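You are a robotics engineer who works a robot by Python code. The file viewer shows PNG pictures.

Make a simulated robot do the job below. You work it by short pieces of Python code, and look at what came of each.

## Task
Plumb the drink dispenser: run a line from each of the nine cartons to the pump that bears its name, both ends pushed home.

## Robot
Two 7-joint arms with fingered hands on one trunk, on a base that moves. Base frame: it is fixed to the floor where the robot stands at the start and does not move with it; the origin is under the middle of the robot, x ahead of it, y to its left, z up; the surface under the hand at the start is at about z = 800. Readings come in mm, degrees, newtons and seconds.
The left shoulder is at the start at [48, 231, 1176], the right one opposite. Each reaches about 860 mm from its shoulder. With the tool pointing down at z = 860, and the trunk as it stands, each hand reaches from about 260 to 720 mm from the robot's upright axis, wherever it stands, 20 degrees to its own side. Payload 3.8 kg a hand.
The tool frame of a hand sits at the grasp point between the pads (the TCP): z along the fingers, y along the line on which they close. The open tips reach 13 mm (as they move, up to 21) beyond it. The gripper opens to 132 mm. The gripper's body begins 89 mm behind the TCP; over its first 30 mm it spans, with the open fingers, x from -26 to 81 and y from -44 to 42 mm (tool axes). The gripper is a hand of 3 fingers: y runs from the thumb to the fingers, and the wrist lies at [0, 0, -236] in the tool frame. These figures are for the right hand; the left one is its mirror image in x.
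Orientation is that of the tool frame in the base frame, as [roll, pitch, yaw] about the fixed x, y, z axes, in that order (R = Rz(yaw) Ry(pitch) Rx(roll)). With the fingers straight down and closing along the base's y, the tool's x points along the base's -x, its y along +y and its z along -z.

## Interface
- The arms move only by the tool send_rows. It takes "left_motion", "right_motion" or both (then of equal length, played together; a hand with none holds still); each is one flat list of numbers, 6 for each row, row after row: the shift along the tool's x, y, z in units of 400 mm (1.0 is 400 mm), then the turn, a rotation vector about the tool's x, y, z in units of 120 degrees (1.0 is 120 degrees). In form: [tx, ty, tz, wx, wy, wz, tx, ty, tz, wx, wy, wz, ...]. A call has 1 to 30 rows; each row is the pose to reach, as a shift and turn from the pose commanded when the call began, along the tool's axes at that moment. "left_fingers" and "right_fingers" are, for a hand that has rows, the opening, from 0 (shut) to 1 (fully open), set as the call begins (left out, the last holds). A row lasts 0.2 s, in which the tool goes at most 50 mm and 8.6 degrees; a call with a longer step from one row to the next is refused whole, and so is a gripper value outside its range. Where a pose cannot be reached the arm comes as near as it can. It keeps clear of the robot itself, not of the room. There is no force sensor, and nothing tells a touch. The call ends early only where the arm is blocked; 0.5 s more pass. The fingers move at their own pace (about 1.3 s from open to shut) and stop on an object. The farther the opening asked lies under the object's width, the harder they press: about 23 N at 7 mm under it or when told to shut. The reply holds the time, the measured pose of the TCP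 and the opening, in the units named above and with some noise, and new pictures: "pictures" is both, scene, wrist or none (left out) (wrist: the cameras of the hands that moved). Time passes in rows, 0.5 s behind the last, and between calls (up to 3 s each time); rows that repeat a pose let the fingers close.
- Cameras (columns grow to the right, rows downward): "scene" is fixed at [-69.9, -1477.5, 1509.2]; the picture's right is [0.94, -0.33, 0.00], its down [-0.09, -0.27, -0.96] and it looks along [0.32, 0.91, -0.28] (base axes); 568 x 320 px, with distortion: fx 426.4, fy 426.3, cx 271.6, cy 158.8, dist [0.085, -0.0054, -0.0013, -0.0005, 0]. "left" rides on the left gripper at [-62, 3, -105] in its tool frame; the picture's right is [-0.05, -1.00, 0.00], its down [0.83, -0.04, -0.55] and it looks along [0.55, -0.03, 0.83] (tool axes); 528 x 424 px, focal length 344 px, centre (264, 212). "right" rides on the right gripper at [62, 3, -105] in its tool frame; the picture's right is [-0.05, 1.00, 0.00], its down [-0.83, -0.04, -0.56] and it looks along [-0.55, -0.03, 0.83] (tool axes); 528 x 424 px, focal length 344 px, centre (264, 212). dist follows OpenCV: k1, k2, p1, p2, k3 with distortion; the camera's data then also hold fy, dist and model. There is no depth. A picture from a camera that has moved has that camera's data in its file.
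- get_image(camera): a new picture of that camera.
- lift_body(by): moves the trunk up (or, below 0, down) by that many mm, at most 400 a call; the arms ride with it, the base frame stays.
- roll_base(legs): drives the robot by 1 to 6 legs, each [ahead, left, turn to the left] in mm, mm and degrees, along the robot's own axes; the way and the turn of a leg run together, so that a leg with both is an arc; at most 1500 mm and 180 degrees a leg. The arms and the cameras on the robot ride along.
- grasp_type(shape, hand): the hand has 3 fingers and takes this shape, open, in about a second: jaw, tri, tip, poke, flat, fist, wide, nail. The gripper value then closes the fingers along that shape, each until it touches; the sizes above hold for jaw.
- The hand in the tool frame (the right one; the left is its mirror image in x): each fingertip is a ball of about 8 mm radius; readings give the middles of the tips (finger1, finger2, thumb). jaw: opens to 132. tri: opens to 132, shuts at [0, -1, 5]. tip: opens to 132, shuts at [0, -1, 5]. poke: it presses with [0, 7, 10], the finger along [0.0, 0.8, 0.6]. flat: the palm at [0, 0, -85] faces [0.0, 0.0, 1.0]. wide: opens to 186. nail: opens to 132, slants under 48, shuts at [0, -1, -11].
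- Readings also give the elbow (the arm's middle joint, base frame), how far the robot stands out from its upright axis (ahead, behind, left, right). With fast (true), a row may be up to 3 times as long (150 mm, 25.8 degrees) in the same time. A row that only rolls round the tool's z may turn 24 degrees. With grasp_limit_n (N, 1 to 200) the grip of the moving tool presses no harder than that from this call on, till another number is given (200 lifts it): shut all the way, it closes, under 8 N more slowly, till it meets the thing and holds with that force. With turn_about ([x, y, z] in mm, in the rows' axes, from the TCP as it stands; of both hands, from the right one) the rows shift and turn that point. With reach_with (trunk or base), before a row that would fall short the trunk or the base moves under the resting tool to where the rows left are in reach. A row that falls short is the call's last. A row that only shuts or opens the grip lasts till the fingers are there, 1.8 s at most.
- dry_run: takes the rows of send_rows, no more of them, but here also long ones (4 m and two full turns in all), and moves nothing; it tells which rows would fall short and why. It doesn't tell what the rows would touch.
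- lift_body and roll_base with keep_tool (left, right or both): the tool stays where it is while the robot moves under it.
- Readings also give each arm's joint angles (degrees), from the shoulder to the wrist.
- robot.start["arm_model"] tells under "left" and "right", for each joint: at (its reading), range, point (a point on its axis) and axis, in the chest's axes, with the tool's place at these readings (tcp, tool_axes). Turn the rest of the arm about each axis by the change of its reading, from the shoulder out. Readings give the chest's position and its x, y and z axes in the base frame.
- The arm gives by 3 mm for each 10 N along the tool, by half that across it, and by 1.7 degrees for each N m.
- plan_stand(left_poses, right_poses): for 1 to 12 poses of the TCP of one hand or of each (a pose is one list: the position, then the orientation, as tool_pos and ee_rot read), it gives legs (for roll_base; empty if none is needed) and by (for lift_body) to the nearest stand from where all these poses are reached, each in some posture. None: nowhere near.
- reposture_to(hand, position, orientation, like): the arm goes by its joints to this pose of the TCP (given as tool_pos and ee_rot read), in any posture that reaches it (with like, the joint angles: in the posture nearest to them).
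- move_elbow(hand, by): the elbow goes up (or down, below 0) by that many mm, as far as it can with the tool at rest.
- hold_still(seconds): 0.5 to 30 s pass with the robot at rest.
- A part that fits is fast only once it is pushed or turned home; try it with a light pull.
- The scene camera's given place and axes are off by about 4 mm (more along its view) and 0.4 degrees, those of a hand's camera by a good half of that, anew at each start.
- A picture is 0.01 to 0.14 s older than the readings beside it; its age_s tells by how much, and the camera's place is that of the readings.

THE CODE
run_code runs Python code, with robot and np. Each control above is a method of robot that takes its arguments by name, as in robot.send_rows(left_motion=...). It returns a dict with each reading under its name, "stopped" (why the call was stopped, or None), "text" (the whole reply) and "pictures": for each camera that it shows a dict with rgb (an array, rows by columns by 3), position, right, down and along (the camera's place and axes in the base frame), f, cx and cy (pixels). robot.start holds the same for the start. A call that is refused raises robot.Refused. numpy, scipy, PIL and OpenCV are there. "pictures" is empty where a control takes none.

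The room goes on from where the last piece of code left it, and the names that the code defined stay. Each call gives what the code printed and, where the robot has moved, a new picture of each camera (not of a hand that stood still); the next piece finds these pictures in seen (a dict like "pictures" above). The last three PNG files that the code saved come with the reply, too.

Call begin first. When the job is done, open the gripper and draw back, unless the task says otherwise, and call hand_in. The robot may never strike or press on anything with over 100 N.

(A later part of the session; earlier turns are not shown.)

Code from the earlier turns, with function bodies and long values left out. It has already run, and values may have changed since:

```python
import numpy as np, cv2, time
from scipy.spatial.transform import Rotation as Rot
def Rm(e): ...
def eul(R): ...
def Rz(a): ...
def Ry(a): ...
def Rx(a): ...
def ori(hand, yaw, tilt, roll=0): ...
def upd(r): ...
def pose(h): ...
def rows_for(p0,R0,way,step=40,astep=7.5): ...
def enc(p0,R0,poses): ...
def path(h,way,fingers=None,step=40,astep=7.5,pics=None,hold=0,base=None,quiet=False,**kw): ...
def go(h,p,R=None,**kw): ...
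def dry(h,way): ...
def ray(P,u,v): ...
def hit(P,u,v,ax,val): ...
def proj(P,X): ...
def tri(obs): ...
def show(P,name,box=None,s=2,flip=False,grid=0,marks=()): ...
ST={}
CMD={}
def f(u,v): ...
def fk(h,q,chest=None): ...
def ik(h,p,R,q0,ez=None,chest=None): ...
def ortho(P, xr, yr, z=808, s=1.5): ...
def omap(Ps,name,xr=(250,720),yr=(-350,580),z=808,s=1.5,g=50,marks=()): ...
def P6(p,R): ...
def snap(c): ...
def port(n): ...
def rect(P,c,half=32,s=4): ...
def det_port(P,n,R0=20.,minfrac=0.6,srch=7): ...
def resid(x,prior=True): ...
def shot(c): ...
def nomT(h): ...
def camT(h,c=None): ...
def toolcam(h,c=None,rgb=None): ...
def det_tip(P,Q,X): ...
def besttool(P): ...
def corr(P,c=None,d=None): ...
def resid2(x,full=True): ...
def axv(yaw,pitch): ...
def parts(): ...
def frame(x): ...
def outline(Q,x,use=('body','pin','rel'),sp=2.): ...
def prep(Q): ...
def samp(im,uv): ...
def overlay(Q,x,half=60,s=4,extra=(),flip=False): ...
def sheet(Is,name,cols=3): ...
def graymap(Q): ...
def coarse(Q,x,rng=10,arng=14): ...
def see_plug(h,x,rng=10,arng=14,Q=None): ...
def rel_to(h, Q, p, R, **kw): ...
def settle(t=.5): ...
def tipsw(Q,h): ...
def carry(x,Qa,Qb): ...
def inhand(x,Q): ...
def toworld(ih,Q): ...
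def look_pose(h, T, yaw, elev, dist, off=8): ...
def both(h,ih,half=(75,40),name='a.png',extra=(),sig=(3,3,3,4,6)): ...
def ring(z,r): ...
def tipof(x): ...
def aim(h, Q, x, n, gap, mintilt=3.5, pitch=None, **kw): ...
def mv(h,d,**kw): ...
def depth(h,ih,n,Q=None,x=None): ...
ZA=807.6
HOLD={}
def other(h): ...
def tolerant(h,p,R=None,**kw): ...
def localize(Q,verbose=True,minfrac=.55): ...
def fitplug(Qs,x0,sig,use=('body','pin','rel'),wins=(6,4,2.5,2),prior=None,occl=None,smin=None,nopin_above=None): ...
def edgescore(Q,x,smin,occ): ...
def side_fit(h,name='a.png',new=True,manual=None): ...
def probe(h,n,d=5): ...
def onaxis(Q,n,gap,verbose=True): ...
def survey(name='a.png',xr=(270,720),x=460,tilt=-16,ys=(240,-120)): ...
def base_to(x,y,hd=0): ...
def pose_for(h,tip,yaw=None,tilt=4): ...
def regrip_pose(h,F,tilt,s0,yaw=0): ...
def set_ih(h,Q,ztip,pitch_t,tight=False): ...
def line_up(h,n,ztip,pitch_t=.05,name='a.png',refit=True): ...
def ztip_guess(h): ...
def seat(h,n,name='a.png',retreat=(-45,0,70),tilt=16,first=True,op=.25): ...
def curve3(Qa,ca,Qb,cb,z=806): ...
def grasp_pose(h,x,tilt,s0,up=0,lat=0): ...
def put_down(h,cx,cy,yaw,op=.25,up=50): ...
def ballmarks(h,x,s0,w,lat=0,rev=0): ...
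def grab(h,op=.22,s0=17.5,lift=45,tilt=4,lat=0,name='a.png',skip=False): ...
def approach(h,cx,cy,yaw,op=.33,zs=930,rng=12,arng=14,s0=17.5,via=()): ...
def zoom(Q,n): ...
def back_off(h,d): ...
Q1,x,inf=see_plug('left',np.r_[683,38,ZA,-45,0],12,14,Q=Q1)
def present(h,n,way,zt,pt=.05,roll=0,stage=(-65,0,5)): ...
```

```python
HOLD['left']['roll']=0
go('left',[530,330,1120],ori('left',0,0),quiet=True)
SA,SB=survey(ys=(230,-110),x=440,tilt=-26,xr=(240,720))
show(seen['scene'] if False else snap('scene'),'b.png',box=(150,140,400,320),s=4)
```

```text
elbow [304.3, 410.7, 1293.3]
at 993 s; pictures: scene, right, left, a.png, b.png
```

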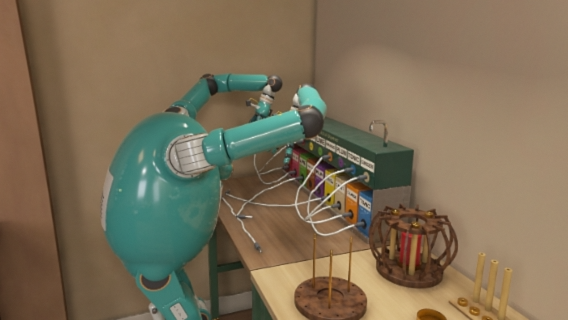

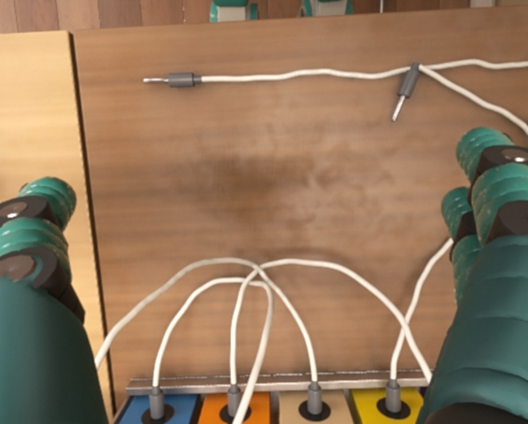

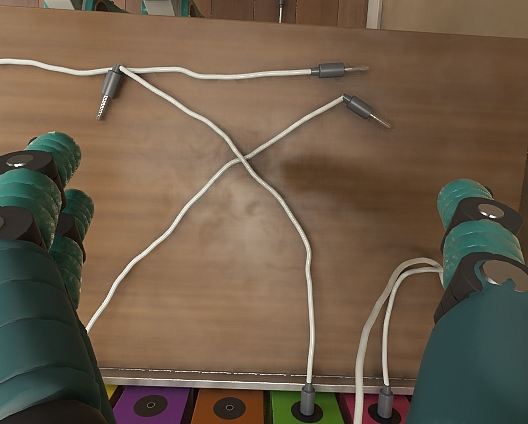

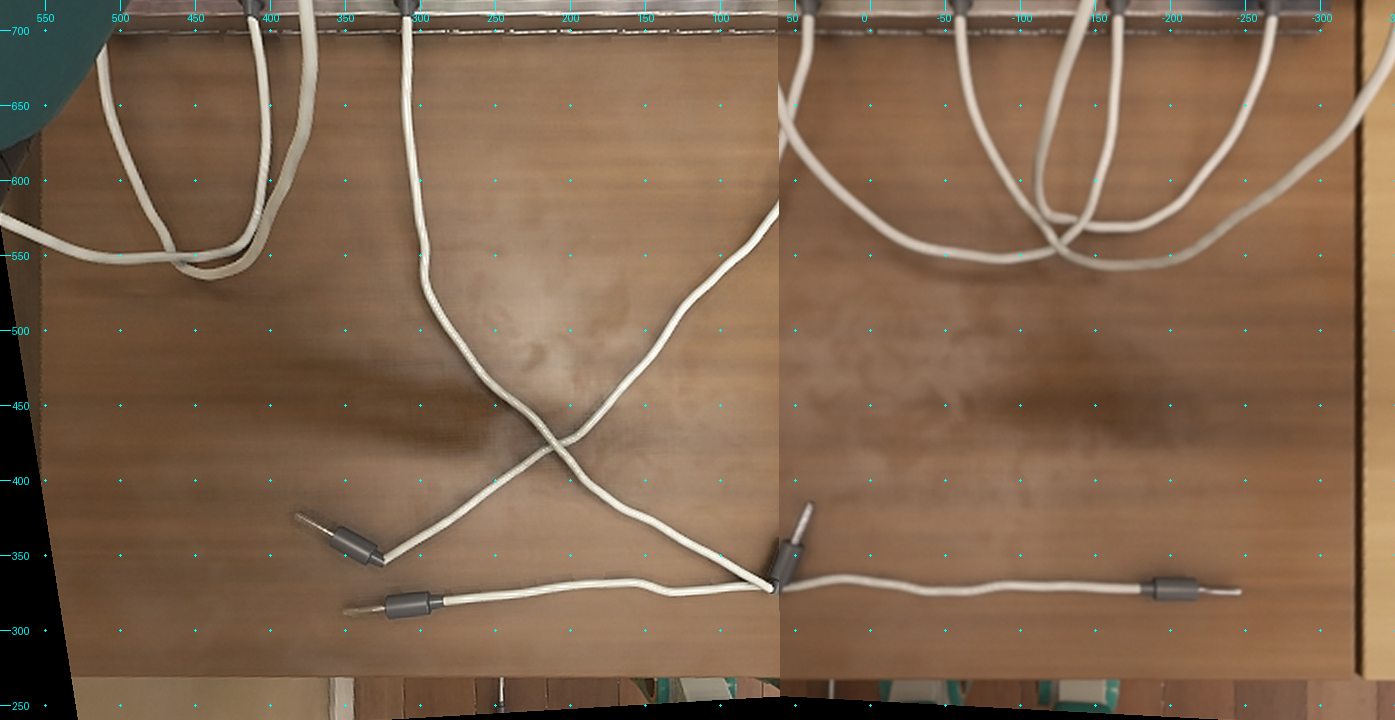

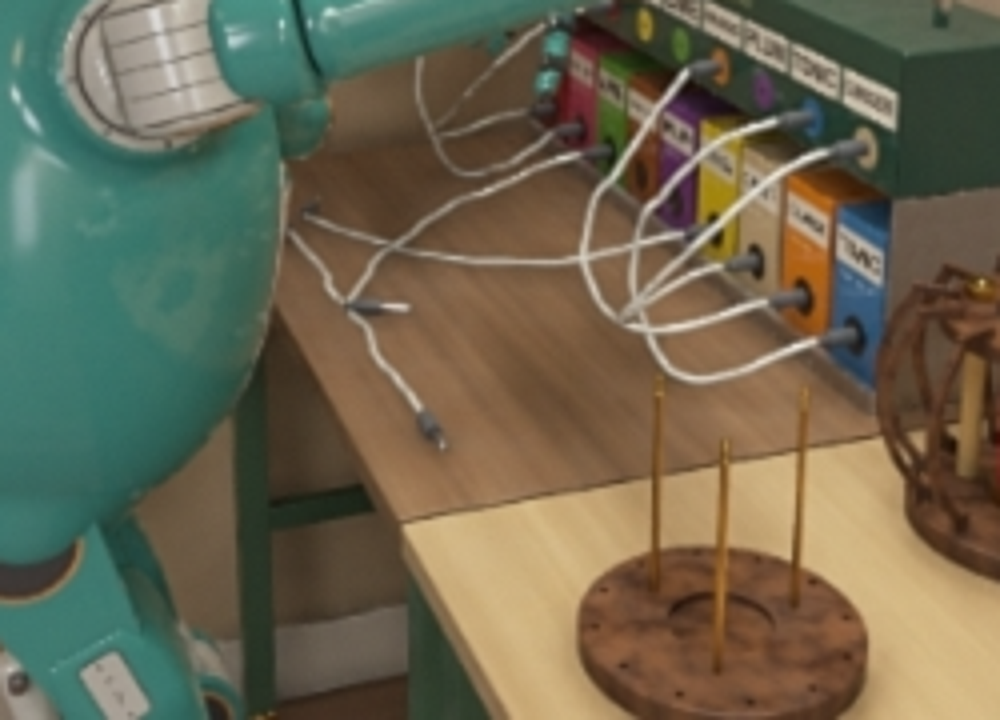

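```python
import inspect
S=snap('scene');show(S,'a.png',None,2.4)
print([k for k in ST.keys()])
```

```text
['stopped', 't', 'left_tool_pos', 'left_ee_rot', 'left_width', 'left_shape', 'left_fingertips', 'left_joint angles', 'left_elbow', 'right_tool_pos', 'right_ee_rot', 'right_width', 'right_shape', 'right_fingertips', 'right_joint angles', 'right_elbow', 'trunk travel left (down, up)', 'robot x, y, heading', 'stands out', 'chest position', 'chest axes', 'arm_model', "right joints allow a turn about the tool's z of", 'taken', "left joints allow a turn about the tool's z of", 'stopped in leg 1']
at 993 s; pictures: a.png
```

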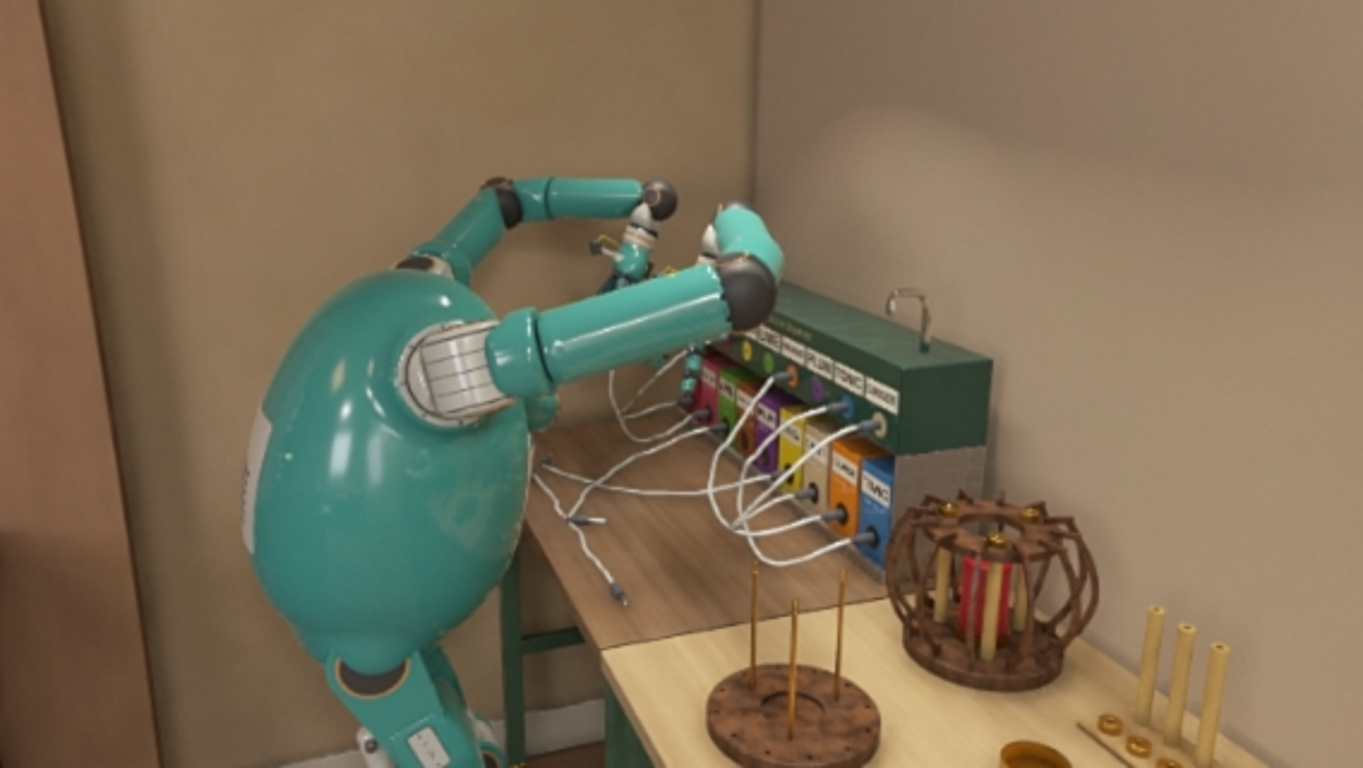

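```python
for k,v in ST.items():
    if k not in('arm_model',): print(k,v)
A=shot('left');show(A,'a.png',None,2.2)
print(A['position'],A['along'])
print(robot.start['arm_model']['left'])
```

```text
stopped None
t 992.8
left_tool_pos [441.7, 230.9, 1099.8]
left_ee_rot [179.7, 26.1, 0.1]
left_width 131.3
left_shape jaw
left_fingertips [[-11.6, 73.2, 5.7], [12.4, 74.7, 4.5], [0.8, -74.3, 3.1]]
left_joint angles [114.0, 81.2, -87.6, 99.7, 128.6, -110.0, -44.7]
left_elbow [304.3, 410.7, 1293.3]
right_tool_pos [439.3, -109.7, 1098.6]
right_ee_rot [179.8, -25.8, -179.8]
right_width 132.1
right_shape jaw
right_fingertips [[12.7, 74.8, 5.1], [-11.5, 75.8, 5.1], [-0.2, -76.2, 4.1]]
right_joint angles [111.6, 43.9, -71.7, 90.6, 130.4, -103.3, -13.5]
right_elbow [426.1, -383.3, 1270.3]
trunk travel left (down, up) [-461.0, 21.0]
robot x, y, heading [79.0, -67.6, 0.1]
stands out [528.0, 280.0, 554.0, 375.0]
chest position [80.6, -69.8, 1166.0]
chest axes [[0.9765, -0.0001, -0.2157], [0.0001, 1.0, 0.0], [0.2157, 0.0, 0.9765]]
right joints allow a turn about the tool's z of [210.0, -160.0]
taken 
left joints allow a turn about the tool's z of [130.0, -230.0]
stopped in leg 1 the robot was blocked (the scanner: something stands in the base's way); the commanded pose is now the measured one
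[ 429.84  227.99 1223.38] [ 0.13  0.03 -0.99]
{'at': [168.78, 78.75, -98.68, 98.42, -37.38, 115.16, -29.31], 'range': [[-66.0, 170.0], [-23.0, 147.0], [-147.0, 147.0], [2.0, 144.0], [-164.0, 164.0], [-115.0, 115.0], [-172.0, 172.0]], 'point': [[20.0, 173.9, 0.0], [24.0, 231.0, 38.6], [32.9, 298.9, 106.9], [63.2, 436.8, 285.4], [95.9, 379.3, 360.0], [156.7, 219.8, 468.7], [172.7, 219.7, 416.1]], 'axis': [[0.0, -0.9553, -0.2955], [-0.9809, -0.0575, 0.186], [-0.0927, -0.702, -0.7061], [0.9438, 0.164, -0.287], [-0.3003, 0.7883, -0.537], [0.8338, 0.4904, 0.2536], [-0.2916, 0.0012, 0.9565]], 'slides': [False, False, False, False, False, False, False], 'tcp': [225.6, 219.5, 242.6], 'tool_axes': [[-0.9565, -0.001, -0.2916], [-0.0006, 1.0, -0.0014], [0.2916, -0.0012, -0.9565]]}
at 993 s; pictures: a.png
```

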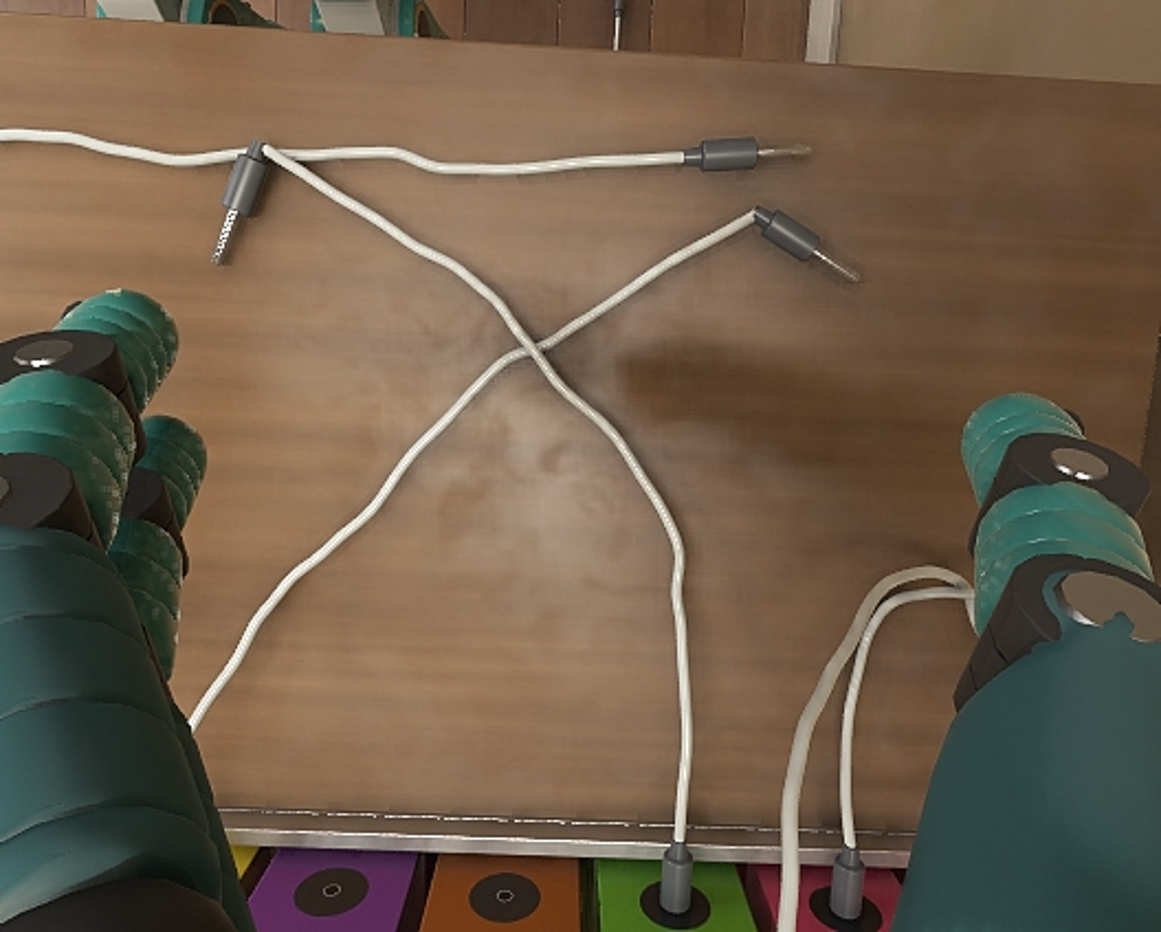

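```python
for p,t in (([230,300,1000],-30),([230,300,950],-25),([260,280,950],-30),([200,300,930],-20)):
    print(p,t,dry('left',[(np.array(p,float),ori('left',0,t))]).split('\n')[0])
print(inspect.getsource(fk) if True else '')
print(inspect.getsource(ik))
```

```text
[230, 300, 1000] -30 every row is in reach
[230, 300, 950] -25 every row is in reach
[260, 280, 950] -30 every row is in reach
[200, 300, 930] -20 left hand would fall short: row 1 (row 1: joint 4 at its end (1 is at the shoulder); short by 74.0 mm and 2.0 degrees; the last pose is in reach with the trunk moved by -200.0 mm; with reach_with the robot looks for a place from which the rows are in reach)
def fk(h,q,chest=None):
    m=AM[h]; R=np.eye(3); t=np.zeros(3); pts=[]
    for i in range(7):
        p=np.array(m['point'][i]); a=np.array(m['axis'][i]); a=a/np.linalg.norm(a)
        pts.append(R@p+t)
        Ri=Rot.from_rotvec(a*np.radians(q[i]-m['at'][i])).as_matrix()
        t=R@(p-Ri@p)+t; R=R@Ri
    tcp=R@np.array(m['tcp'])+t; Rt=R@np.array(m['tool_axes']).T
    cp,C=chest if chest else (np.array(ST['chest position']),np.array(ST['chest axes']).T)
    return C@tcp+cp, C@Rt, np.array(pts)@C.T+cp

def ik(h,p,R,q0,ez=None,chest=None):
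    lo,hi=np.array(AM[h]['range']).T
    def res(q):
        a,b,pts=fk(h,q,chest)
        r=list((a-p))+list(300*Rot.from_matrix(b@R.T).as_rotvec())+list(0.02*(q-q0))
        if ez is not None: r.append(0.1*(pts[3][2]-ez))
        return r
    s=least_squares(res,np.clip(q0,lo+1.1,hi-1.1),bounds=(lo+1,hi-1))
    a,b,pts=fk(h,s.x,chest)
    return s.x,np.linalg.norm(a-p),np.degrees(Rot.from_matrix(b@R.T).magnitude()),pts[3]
at 993 s; pictures: scene
```

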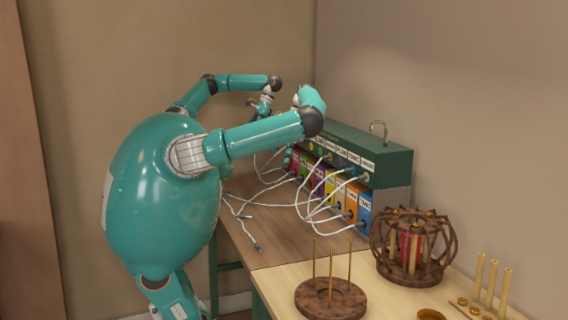

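```python
upd(robot.grasp_type(shape='wide',hand='left'))
for p in ([380,240,1070],[320,250,1040],[270,260,1000],[235,270,980]):
    go('left',p,ori('left',0,-30),quiet=True,step=25);print(ST['left_tool_pos'],ST['left_elbow'],ST['stands out'],ST['stopped'])
    if ST['left_elbow'][1]>480: break
settle()
A=shot('left');show(A,'a.png',None,2.4)
print(A['position'],A['along'])
```

```text
[379.6, 241.0, 1068.6] [270.2, 434.9, 1285.6] [518.0, 280.0, 581.0, 375.0] None
[319.5, 251.2, 1038.8] [225.5, 459.4, 1277.9] [518.0, 280.0, 604.0, 375.0] None
[271.2, 260.5, 999.0] [185.4, 470.1, 1269.9] [518.0, 280.0, 616.0, 375.0] None
[235.7, 269.7, 978.3] [156.0, 476.4, 1270.8] [519.0, 280.0, 622.0, 375.0] None
[ 232.01  266.42 1103.22] [ 0.07  0.03 -1.  ]
at 998 s; pictures: scene, left, a.png
```

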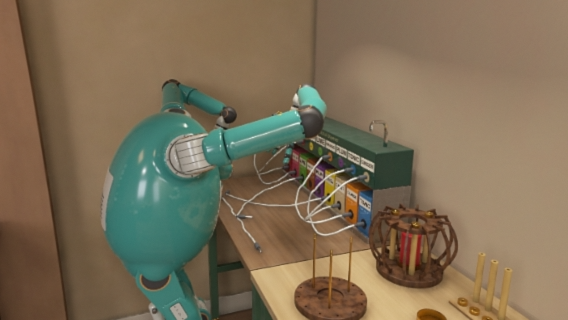

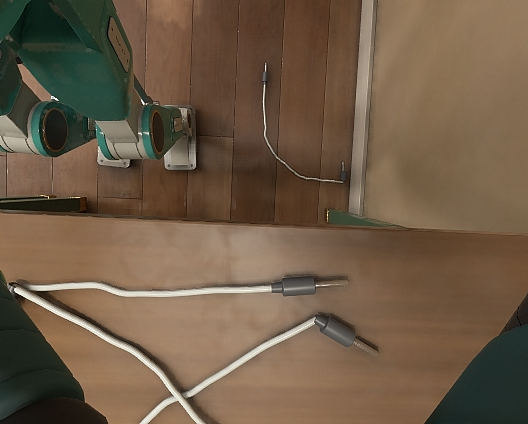

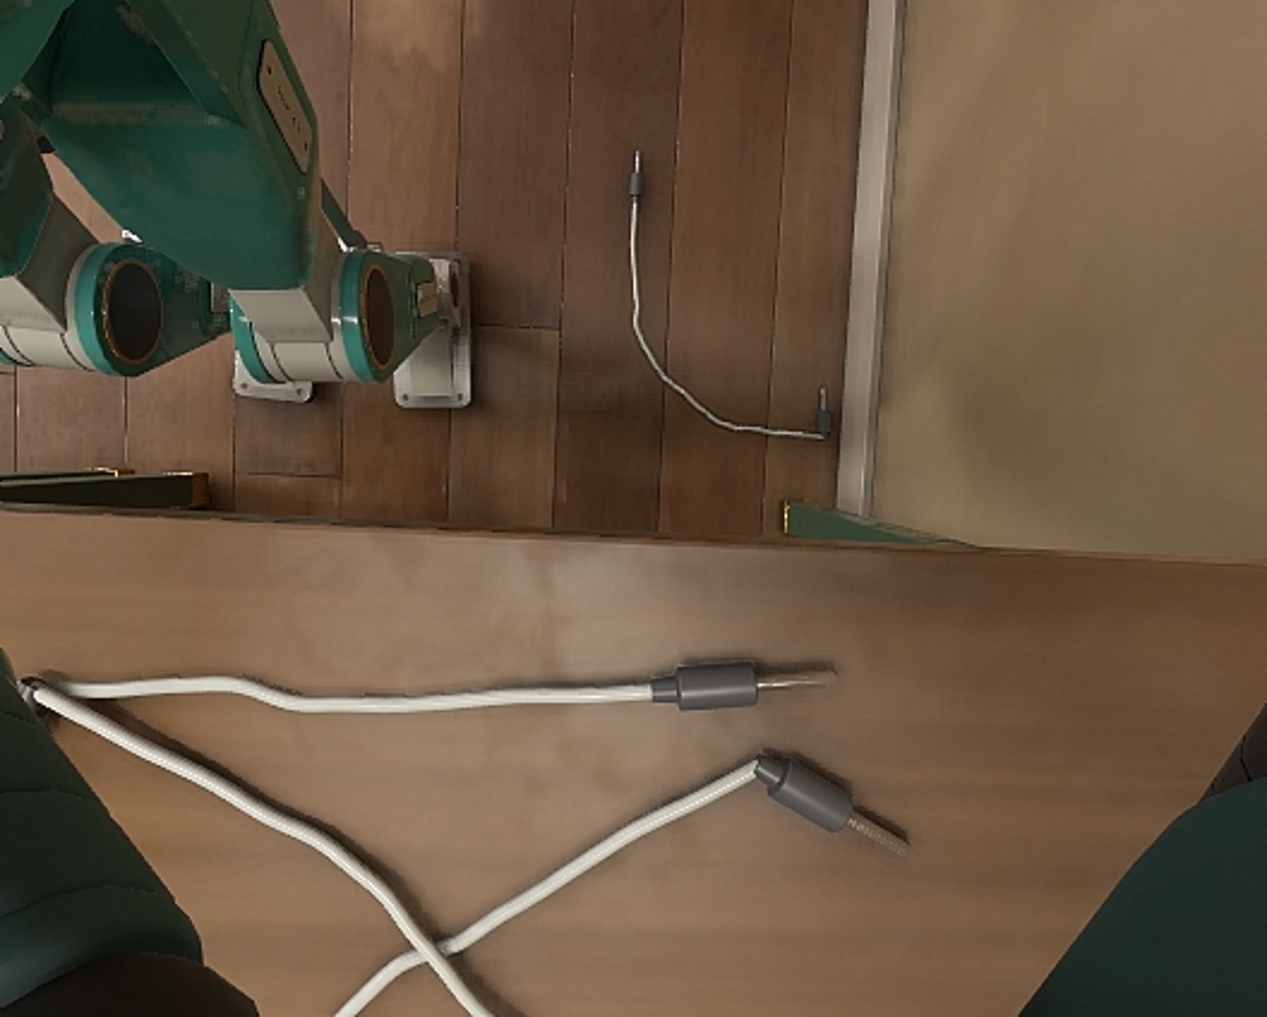

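```python
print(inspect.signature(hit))
for nm,uv in dict(p1=(636,185),tip1=(638,152),p2=(824,422),tip2=(823,389),footFL=(470,405),footBL=(468,253),skirt=(840,480),skirt2=(867,5),leg=(785,505),leg2=(785,535),cab=(207,475),cab2=(207,508)).items():
    print(nm,hit(A,uv[0]/2.4,uv[1]/2.4,8))
omap([A],'a.png',xr=(-350,450),yr=(-450,650),z=5,s=1.1,g=100)
FL0=A
for yaw in (0,90,-90,180):
  for t in (0,):
    R=ori('left',yaw,t);e=Rot.from_matrix(R).as_euler('xyz',degrees=True)
    r=robot.plan_stand(left_poses=[[-90,300,12]+[float(a) for a in e]]);print(yaw,t,r['text'][:400])
```

```text
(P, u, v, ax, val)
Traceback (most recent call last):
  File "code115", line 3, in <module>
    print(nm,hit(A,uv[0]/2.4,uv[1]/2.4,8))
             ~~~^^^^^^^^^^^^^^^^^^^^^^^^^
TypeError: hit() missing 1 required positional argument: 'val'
at 998 s; pictures: none, as the robot has not moved
```

```python
for nm,uv in dict(p1=(636,185),tip1=(638,152),p2=(824,422),tip2=(823,389),footFL=(470,405),footBL=(468,253),skirt=(840,480),skirt2=(867,5),leg=(785,505),leg2=(785,535),cab=(207,475),cab2=(207,508)).items():
    print(nm,hit(A,uv[0]/2.4,uv[1]/2.4,2,8))
omap([A],'a.png',xr=(-350,450),yr=(-450,650),z=5,s=1.1,g=100)
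FL0=A
for yaw in (0,90,-90,180):
  for t in (0,):
    R=ori('left',yaw,t);e=Rot.from_matrix(R).as_euler('xyz',degrees=True)
    r=robot.plan_stand(left_poses=[[-90,300,12]+[float(a) for a in e]]);print(yaw,t,r['text'][:400])
```

```text
p1 [-109.58  285.17    8.  ]
tip1 [-151.24  285.81    8.  ]
p2 [183.69 549.16   8.  ]
tip2 [140.3  545.09   8.  ]
footFL [183.56  80.68   8.  ]
footBL [-11.87  71.79   8.  ]
skirt [259.69 575.53   8.  ]
skirt2 [-351.14  571.18    8.  ]
leg [296.42 503.67   8.  ]
leg2 [336.67 506.07   8.  ]
cab [ 290.89 -258.49    8.  ]
cab2 [ 334.21 -258.05    8.  ]
0 0 legs: [[-300.0, 0.0, 0.0]]
by: -400.0
90 0 legs: [[-300.0, 75.0, 0.0]]
by: -400.0
-90 0 legs: [[-375.0, 75.0, 0.0]]
by: -400.0
180 0 legs: [[-300.0, 0.0, 0.0]]
by: -400.0
at 998 s; pictures: scene, a.png
```

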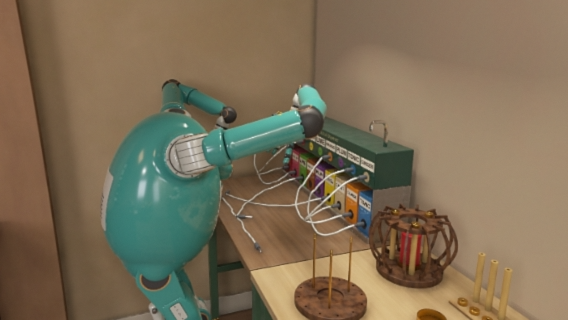

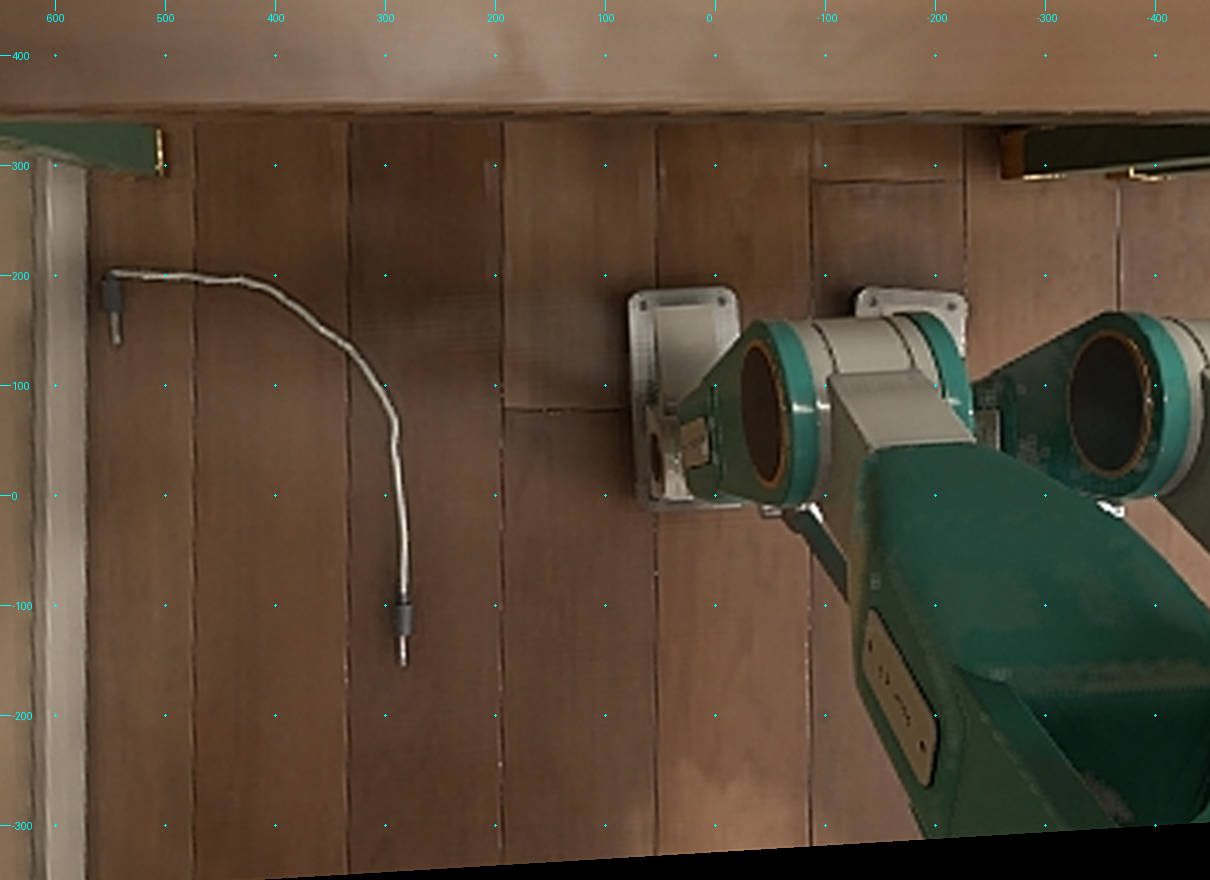

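```python
upd(robot.grasp_type(shape='jaw',hand='left'))
print(hit(A,716/2.4,686/2.4,2,ZA),hit(A,800/2.4,795/2.4,2,ZA),hit(A,758/2.4,765/2.4,2,ZA))
Q1,x=approach('left',317,309,93,op=.3,zs=950,via=[(np.array([300,270,980.]),ori('left',30,-10))])
sheet([overlay(Q1,x,110,2.6)],'b.png');omap([Q1],'a.png',xr=(260,420),yr=(220,420),z=806,s=5,g=20)
print(ST['stands out'])
```

```text
[316.79 309.05 807.6 ] [356.66 342.45 807.6 ] [345.84 326.17 807.6 ]
Traceback (most recent call last):
  File "code117", line 3, in <module>
    Q1,x=approach('left',317,309,93,op=.3,zs=950,via=[(np.array([300,270,980.]),ori('left',30,-10))])
         ~~~~~~~~^^^^^^^^^^^^^^^^^^^^^^^^^^^^^^^^^^^^^^^^^^^^^^^^^^^^^^^^^^^^^^^^^^^^^^^^^^^^^^^^^^^^
  File "code74", line 7, in approach
    assert t.startswith('every row'),t
           ~~~~~~~~~~~~^^^^^^^^^^^^^
AssertionError: left hand would fall short: row 2 (row 2: joint 2, 4 at its end (1 is at the shoulder); short by 3.0 mm and 5.0 degrees; another posture of the arm reaches the last pose; with reach_with the robot looks for a place from which the rows are in reach)
at 999 s; pictures: scene, left
```

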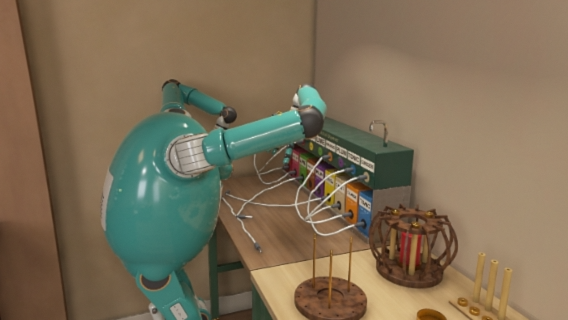

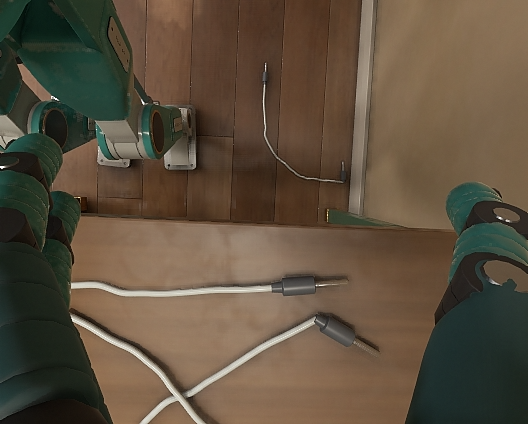

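```python
h='left'
x=np.r_[np.array([317,309,ZA])+14*axv(93,0),93,0]
p,R=grasp_pose(h,x,4,17.5,up=45)
V=lambda p,yaw,t,r=0,h='left':(np.array(p,float),ori(h,yaw,t,r))
for via,zs in (([V([350,260,930],10,-10),V([350,290,890],60,0)],880),([V([380,250,950],0,-10),V([380,290,900],80,4)],870)):
    print(dry(h,via+[(np.r_[p[:2],zs],R),(p,R),(p-[0,0,45],R)]).split('\n')[0])
    print(dry(h,via+[(np.r_[p[:2],zs],R),(p,R),(p-[0,0,45],R),(p,R),V([330,290,950],80,4),V([350,250,1050],55,4),V([430,220,1070],35,8),V([560,170,1000],10,10),V([630,117,865],0,10)]).split('\n')[0])
```

```text
every row is in reach
left hand would fall short: row 11 (row 11: joint 1, 2 at its end (1 is at the shoulder); short by 137.0 mm and 9.0 degrees; another posture of the arm reaches the last pose; with reach_with the robot looks for a place from which the rows are in reach)
every row is in reach
left hand would fall short: row 11 (row 11: joint 1, 2 at its end (1 is at the shoulder); short by 138.0 mm and 9.0 degrees; another posture of the arm reaches the last pose; with reach_with the robot looks for a place from which the rows are in reach)
at 999 s; pictures: scene
```

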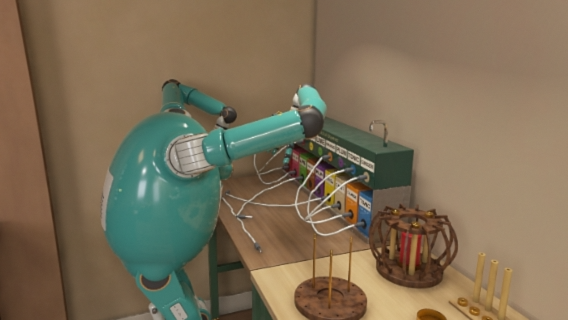

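```python
via=[V([380,250,950],0,-10),V([380,290,900],80,4)];zs=870
pre=via+[(np.r_[p[:2],zs],R),(p,R),(p-[0,0,45],R),(p,R)]
end=[V([560,150,930],5,8),V([620,117,865],0,8),V([690,117,860],0,16)]
for mid in ([V([330,295,910],75,4),V([350,270,960],45,0),V([400,240,1010],25,0),V([480,200,990],15,4)],
            [V([330,295,900],70,4),V([360,270,950],35,0),V([410,240,990],15,0),V([480,200,980],10,4)],
            [V([330,295,900],70,4),V([370,270,930],45,4),V([430,240,960],25,4),V([490,200,960],10,4)]):
    print(dry(h,pre+mid+end).split('\n')[0])
```

```text
left hand would fall short: row 11, 12, 13 (row 11: joint 1, 2 at its end (1 is at the shoulder); short by 23.0 mm and 2.0 degrees; another posture of the arm reaches the last pose; with reach_with the robot looks for a place from which the rows are in reach)
left hand would fall short: row 11, 12, 13 (row 11: joint 1, 2 at its end (1 is at the shoulder); short by 21.0 mm and 1.0 degrees; another posture of the arm reaches the last pose; with reach_with the robot looks for a place from which the rows are in reach)
left hand would fall short: row 11, 12, 13 (row 11: joint 1, 2 at its end (1 is at the shoulder); short by 22.0 mm and 1.0 degrees; another posture of the arm reaches the last pose; with reach_with the robot looks for a place from which the rows are in reach)
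at 999 s; pictures: scene
```

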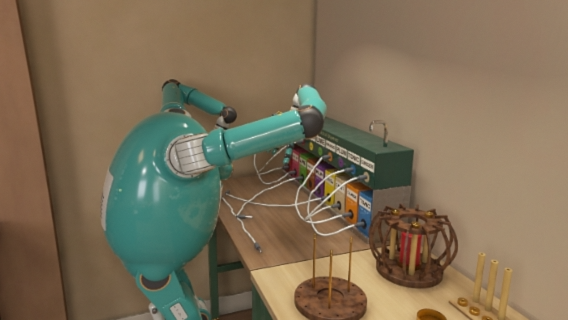

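```python
print(ST['left_joint angles'])
Q1,x=approach('left',317,309,93,op=.3,zs=875,via=via)
sheet([overlay(Q1,x,110,2.6)],'b.png');omap([Q1],'a.png',xr=(260,420),yr=(220,420),z=806,s=5,g=20)
print(ST['stands out'],ST['left_joint angles'])
mid=[V([330,295,910],75,4),V([350,270,960],45,0),V([400,240,1010],25,0),V([480,200,990],15,4)]
print(dry(h,mid+end).split('\n')[0])
```

```text
[96.9, 110.6, -91.4, 143.4, 118.3, -91.8, -41.2]
 plug [314.44 322.59 807.37  96.65   0.03] sc 1.15 med 0.23 inl 80/82
 elbow [150.2, 482.5, 1253.3]
[519.0, 280.0, 627.0, 373.0] [12.6, 109.1, -26.9, 143.1, 77.2, -62.2, 59.2]
every row is in reach
at 1006 s; pictures: scene, left, b.png, a.png
```

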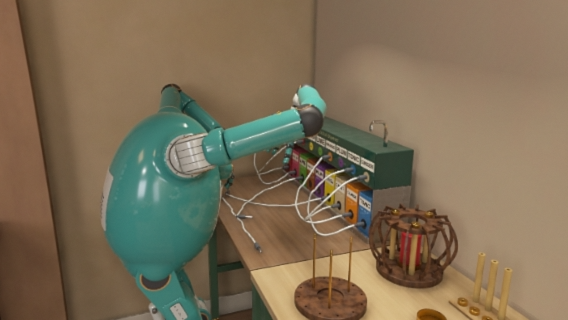

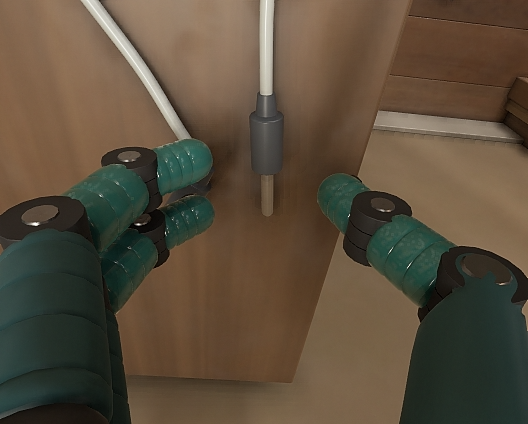

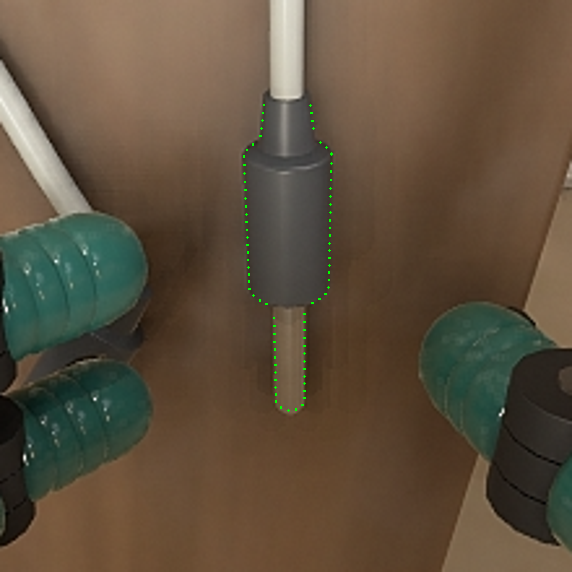

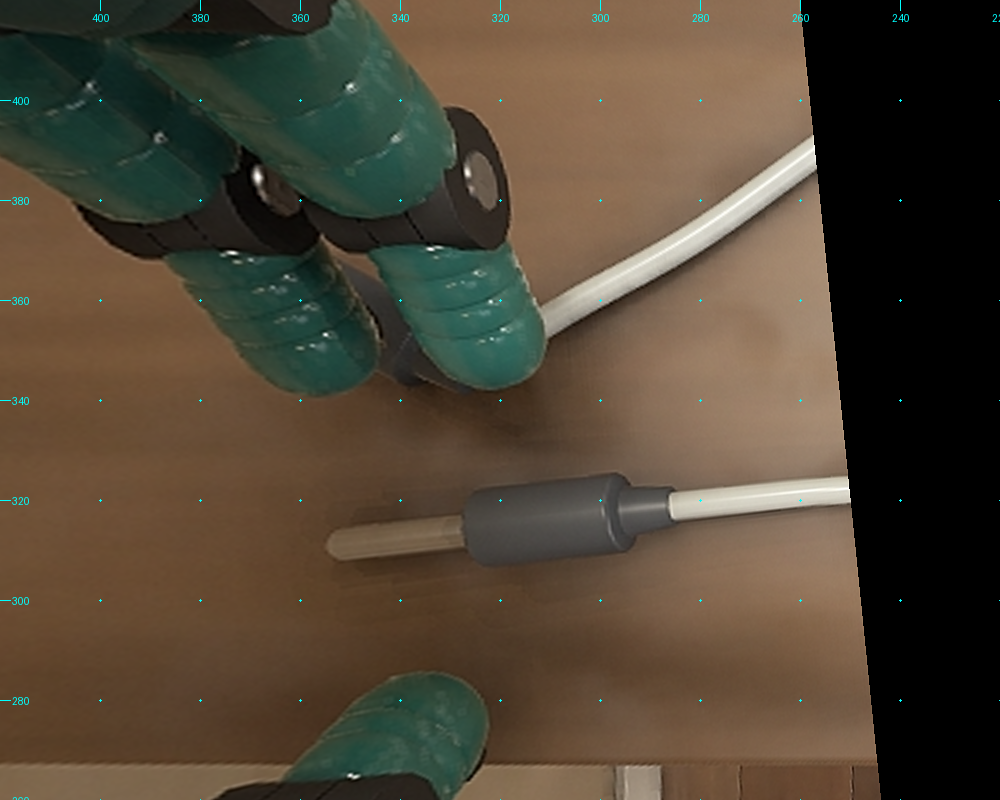

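```python
ih=grab('left',op=.19,s0=17,lat=2,lift=40)
print(ST['left_elbow'],ST['left_joint angles'])
```

```text
close [315.28 322.13 807.49  97.06   0.04] med 0.24 inl 74/94
left at [315.4 305.4 814.3] err [1.11 0.48 0.92] ang 0.29 w 25.8 t 1008.9
left at [316.4 306.3 814.2] err [2.11 1.38 0.82] ang 0.50 w 13.3 t 1010.4
 closed [15.98  0.03  7.5 ] [ 1.   -0.04  0.07] tips [[-11.3, 15.6, 4.4], [12.1, 14.1, 5.4], [-0.6, -12.9, 2.8]]
 lifted [15.44  0.08  7.32] [ 1.   -0.04  0.05] med 0.27 inl 96 w 13.2
 tip z table 9.5 lifted 8.7
[151.2, 482.8, 1244.0] [11.8, 107.5, -26.9, 143.3, 75.4, -63.4, 64.1]
at 1012 s; pictures: scene, left, a.png
```

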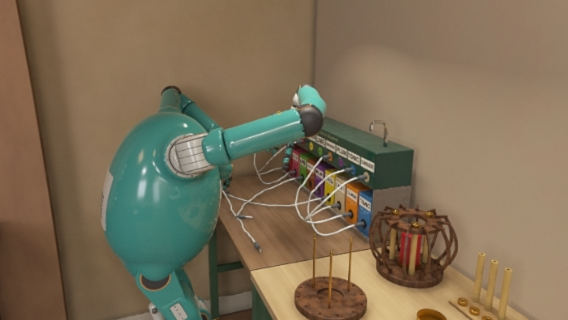

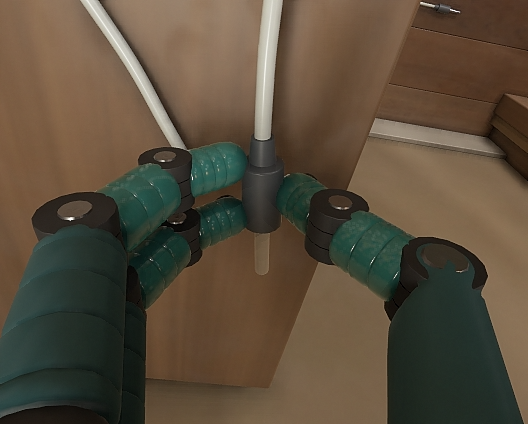

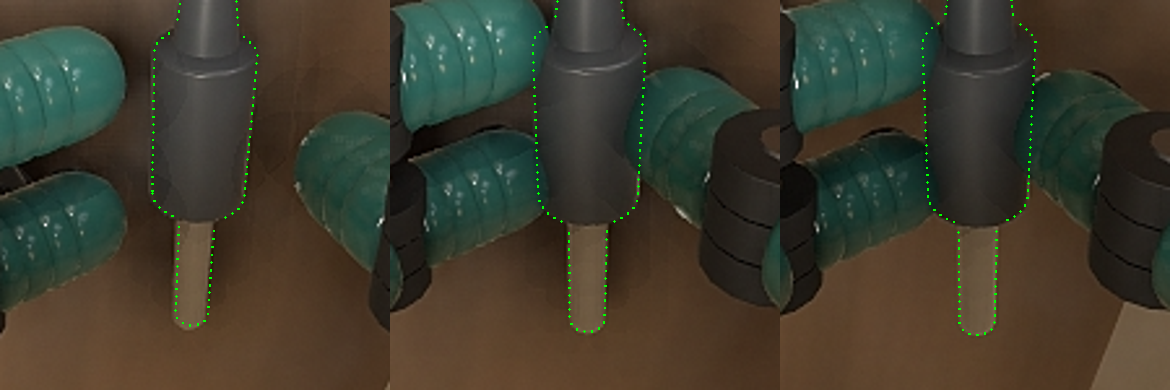

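```python
print(dry(h,mid+end).split('\n')[0])
Is=[]
for w in mid[:2]:
    path('left',[w],step=12,astep=4,quiet=True);print(ST['left_tool_pos'],ST['left_width'],ST['left_fingertips'],ST['left_elbow'])
settle()
B=shot('right');show(B,'a.png',None,2,True)
```

```text
every row is in reach
[329.8, 296.6, 908.5] 13.3 [[-11.3, 15.6, 4.4], [12.8, 13.3, 5.0], [-0.6, -12.9, 2.8]] [163.2, 431.8, 1341.4]
[350.7, 270.9, 958.2] 13.3 [[-11.3, 15.6, 4.4], [12.8, 13.3, 5.0], [-0.6, -12.9, 2.8]] [150.8, 435.5, 1346.3]
at 1017 s; pictures: scene, left, a.png
```

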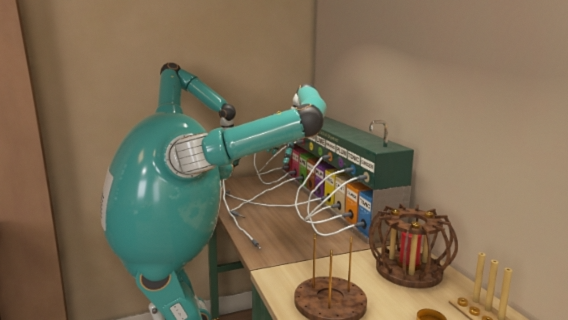

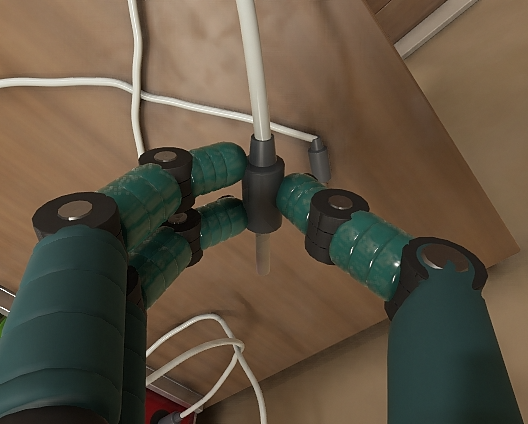

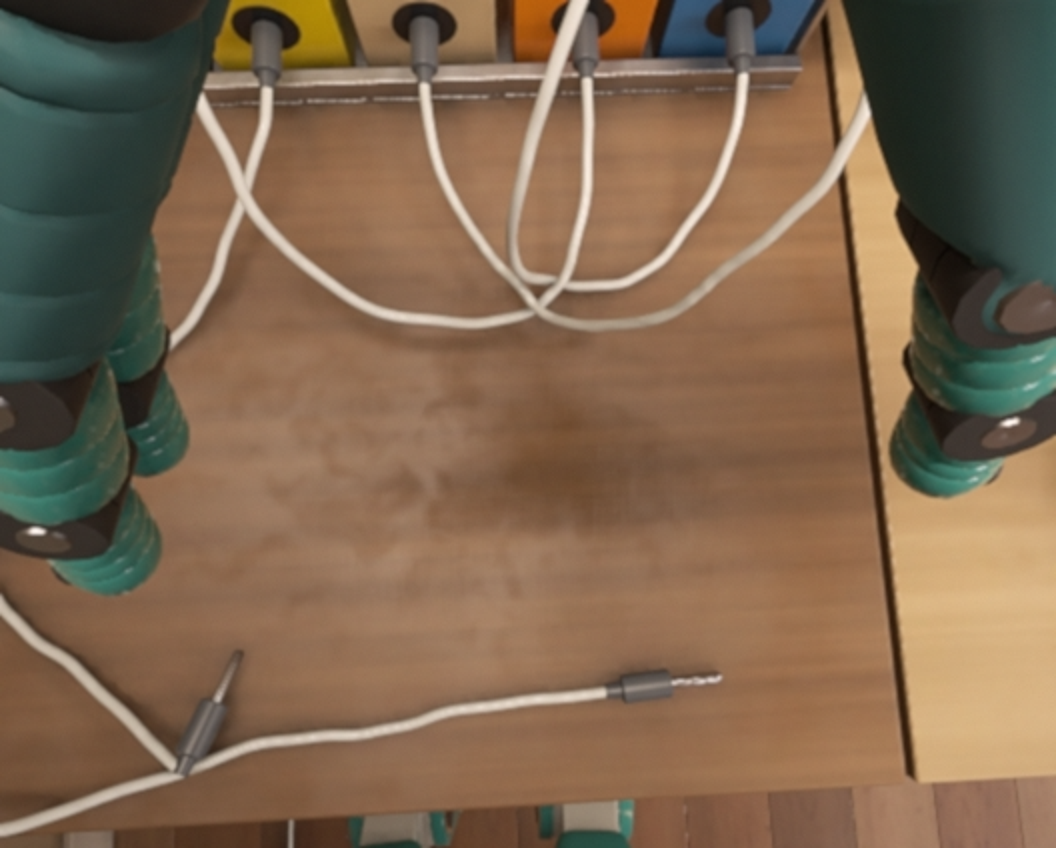

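```python
w2=[V([365,250,1010],35,0),V([390,230,1040],25,0),V([480,200,1010],15,4)]
print(dry(h,w2+end).split('\n')[0])
path('left',w2[:1],step=10,astep=4,quiet=True);print(ST['left_tool_pos'],ST['left_width'],ST['left_fingertips'],ST['left_elbow'],ST['left_joint angles'])
settle()
B=shot('right');show(B,'a.png',None,2,True)
```

```text
every row is in reach
[366.1, 250.4, 1010.3] 13.3 [[-11.3, 15.6, 4.4], [12.8, 13.3, 5.0], [-0.6, -12.9, 2.8]] [151.4, 428.2, 1357.0] [11.9, 127.0, 3.6, 136.4, 118.3, -66.0, -9.6]
at 1019 s; pictures: scene, left, a.png
```

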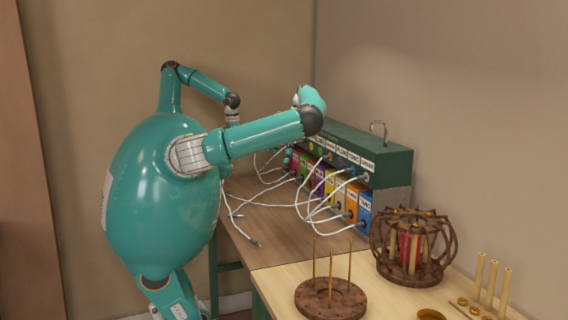

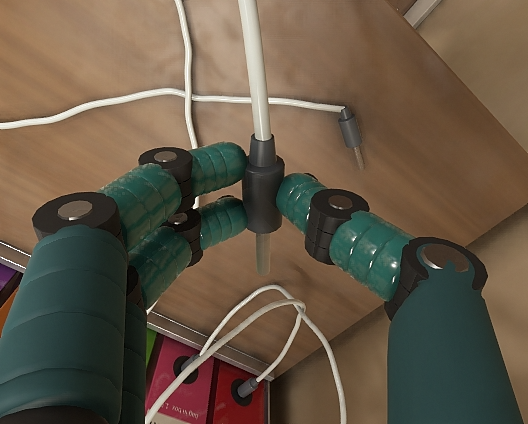

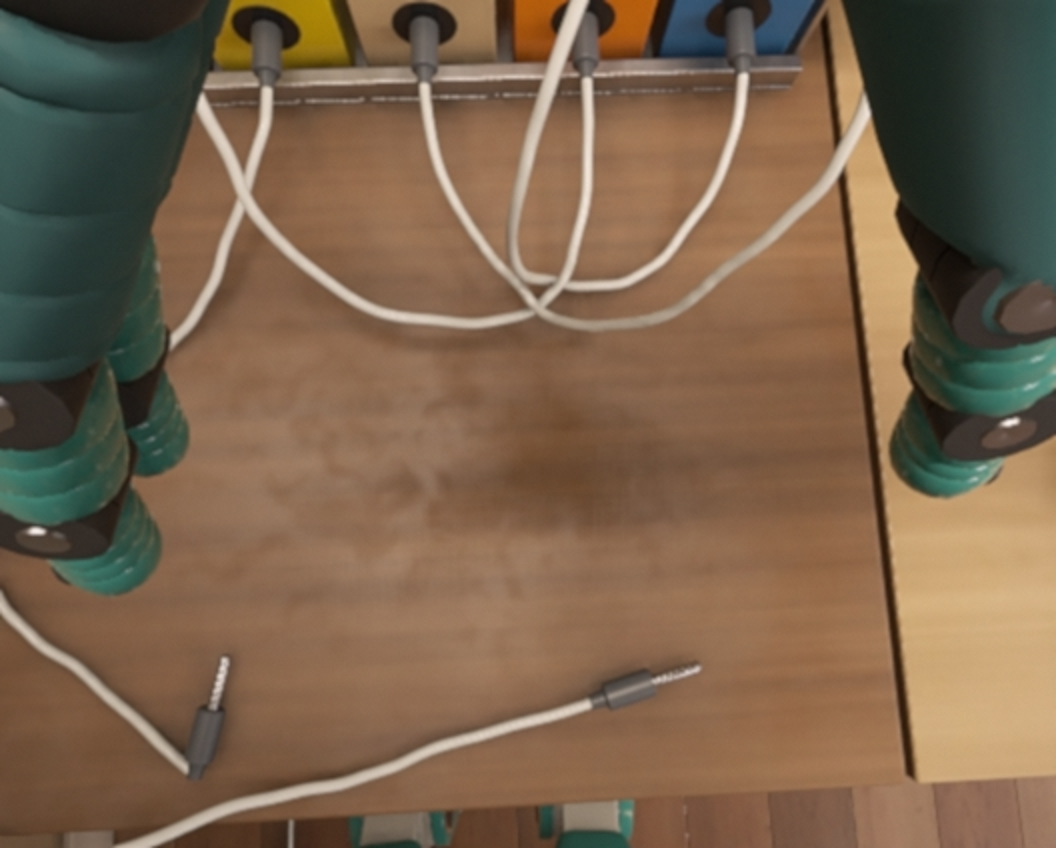

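```python
w3=[V([410,230,1040],25,0),V([490,195,1040],15,4)]
print(dry(h,w3+end).split('\n')[0])
for w in w3:
    path('left',[w],step=12,astep=4,quiet=True);print(ST['left_tool_pos'],ST['left_width'],ST['left_fingertips'],ST['left_elbow'],ST['left_joint angles'])
settle()
B=shot('right');show(B,'a.png',None,2,True)
```

```text
left hand would fall short: row 3, 4, 5 (row 3: joint 1, 2 at its end (1 is at the shoulder); short by 28.0 mm and 2.0 degrees; another posture of the arm reaches the last pose; with reach_with the robot looks for a place from which the rows are in reach)
[410.4, 230.2, 1038.3] 13.3 [[-11.3, 15.6, 4.4], [12.8, 13.3, 5.0], [-0.6, -12.9, 2.8]] [185.3, 395.7, 1380.1] [-4.7, 134.5, 21.2, 125.5, 126.0, -65.6, -23.8]
[491.7, 195.5, 1037.2] 13.0 [[-11.9, 14.2, 3.6], [12.1, 12.5, 4.3], [0.1, -13.6, 2.9]] [250.7, 364.0, 1372.0] [-27.1, 142.3, 42.9, 111.3, 123.2, -65.1, -31.1]
at 1023 s; pictures: scene, left, a.png
```

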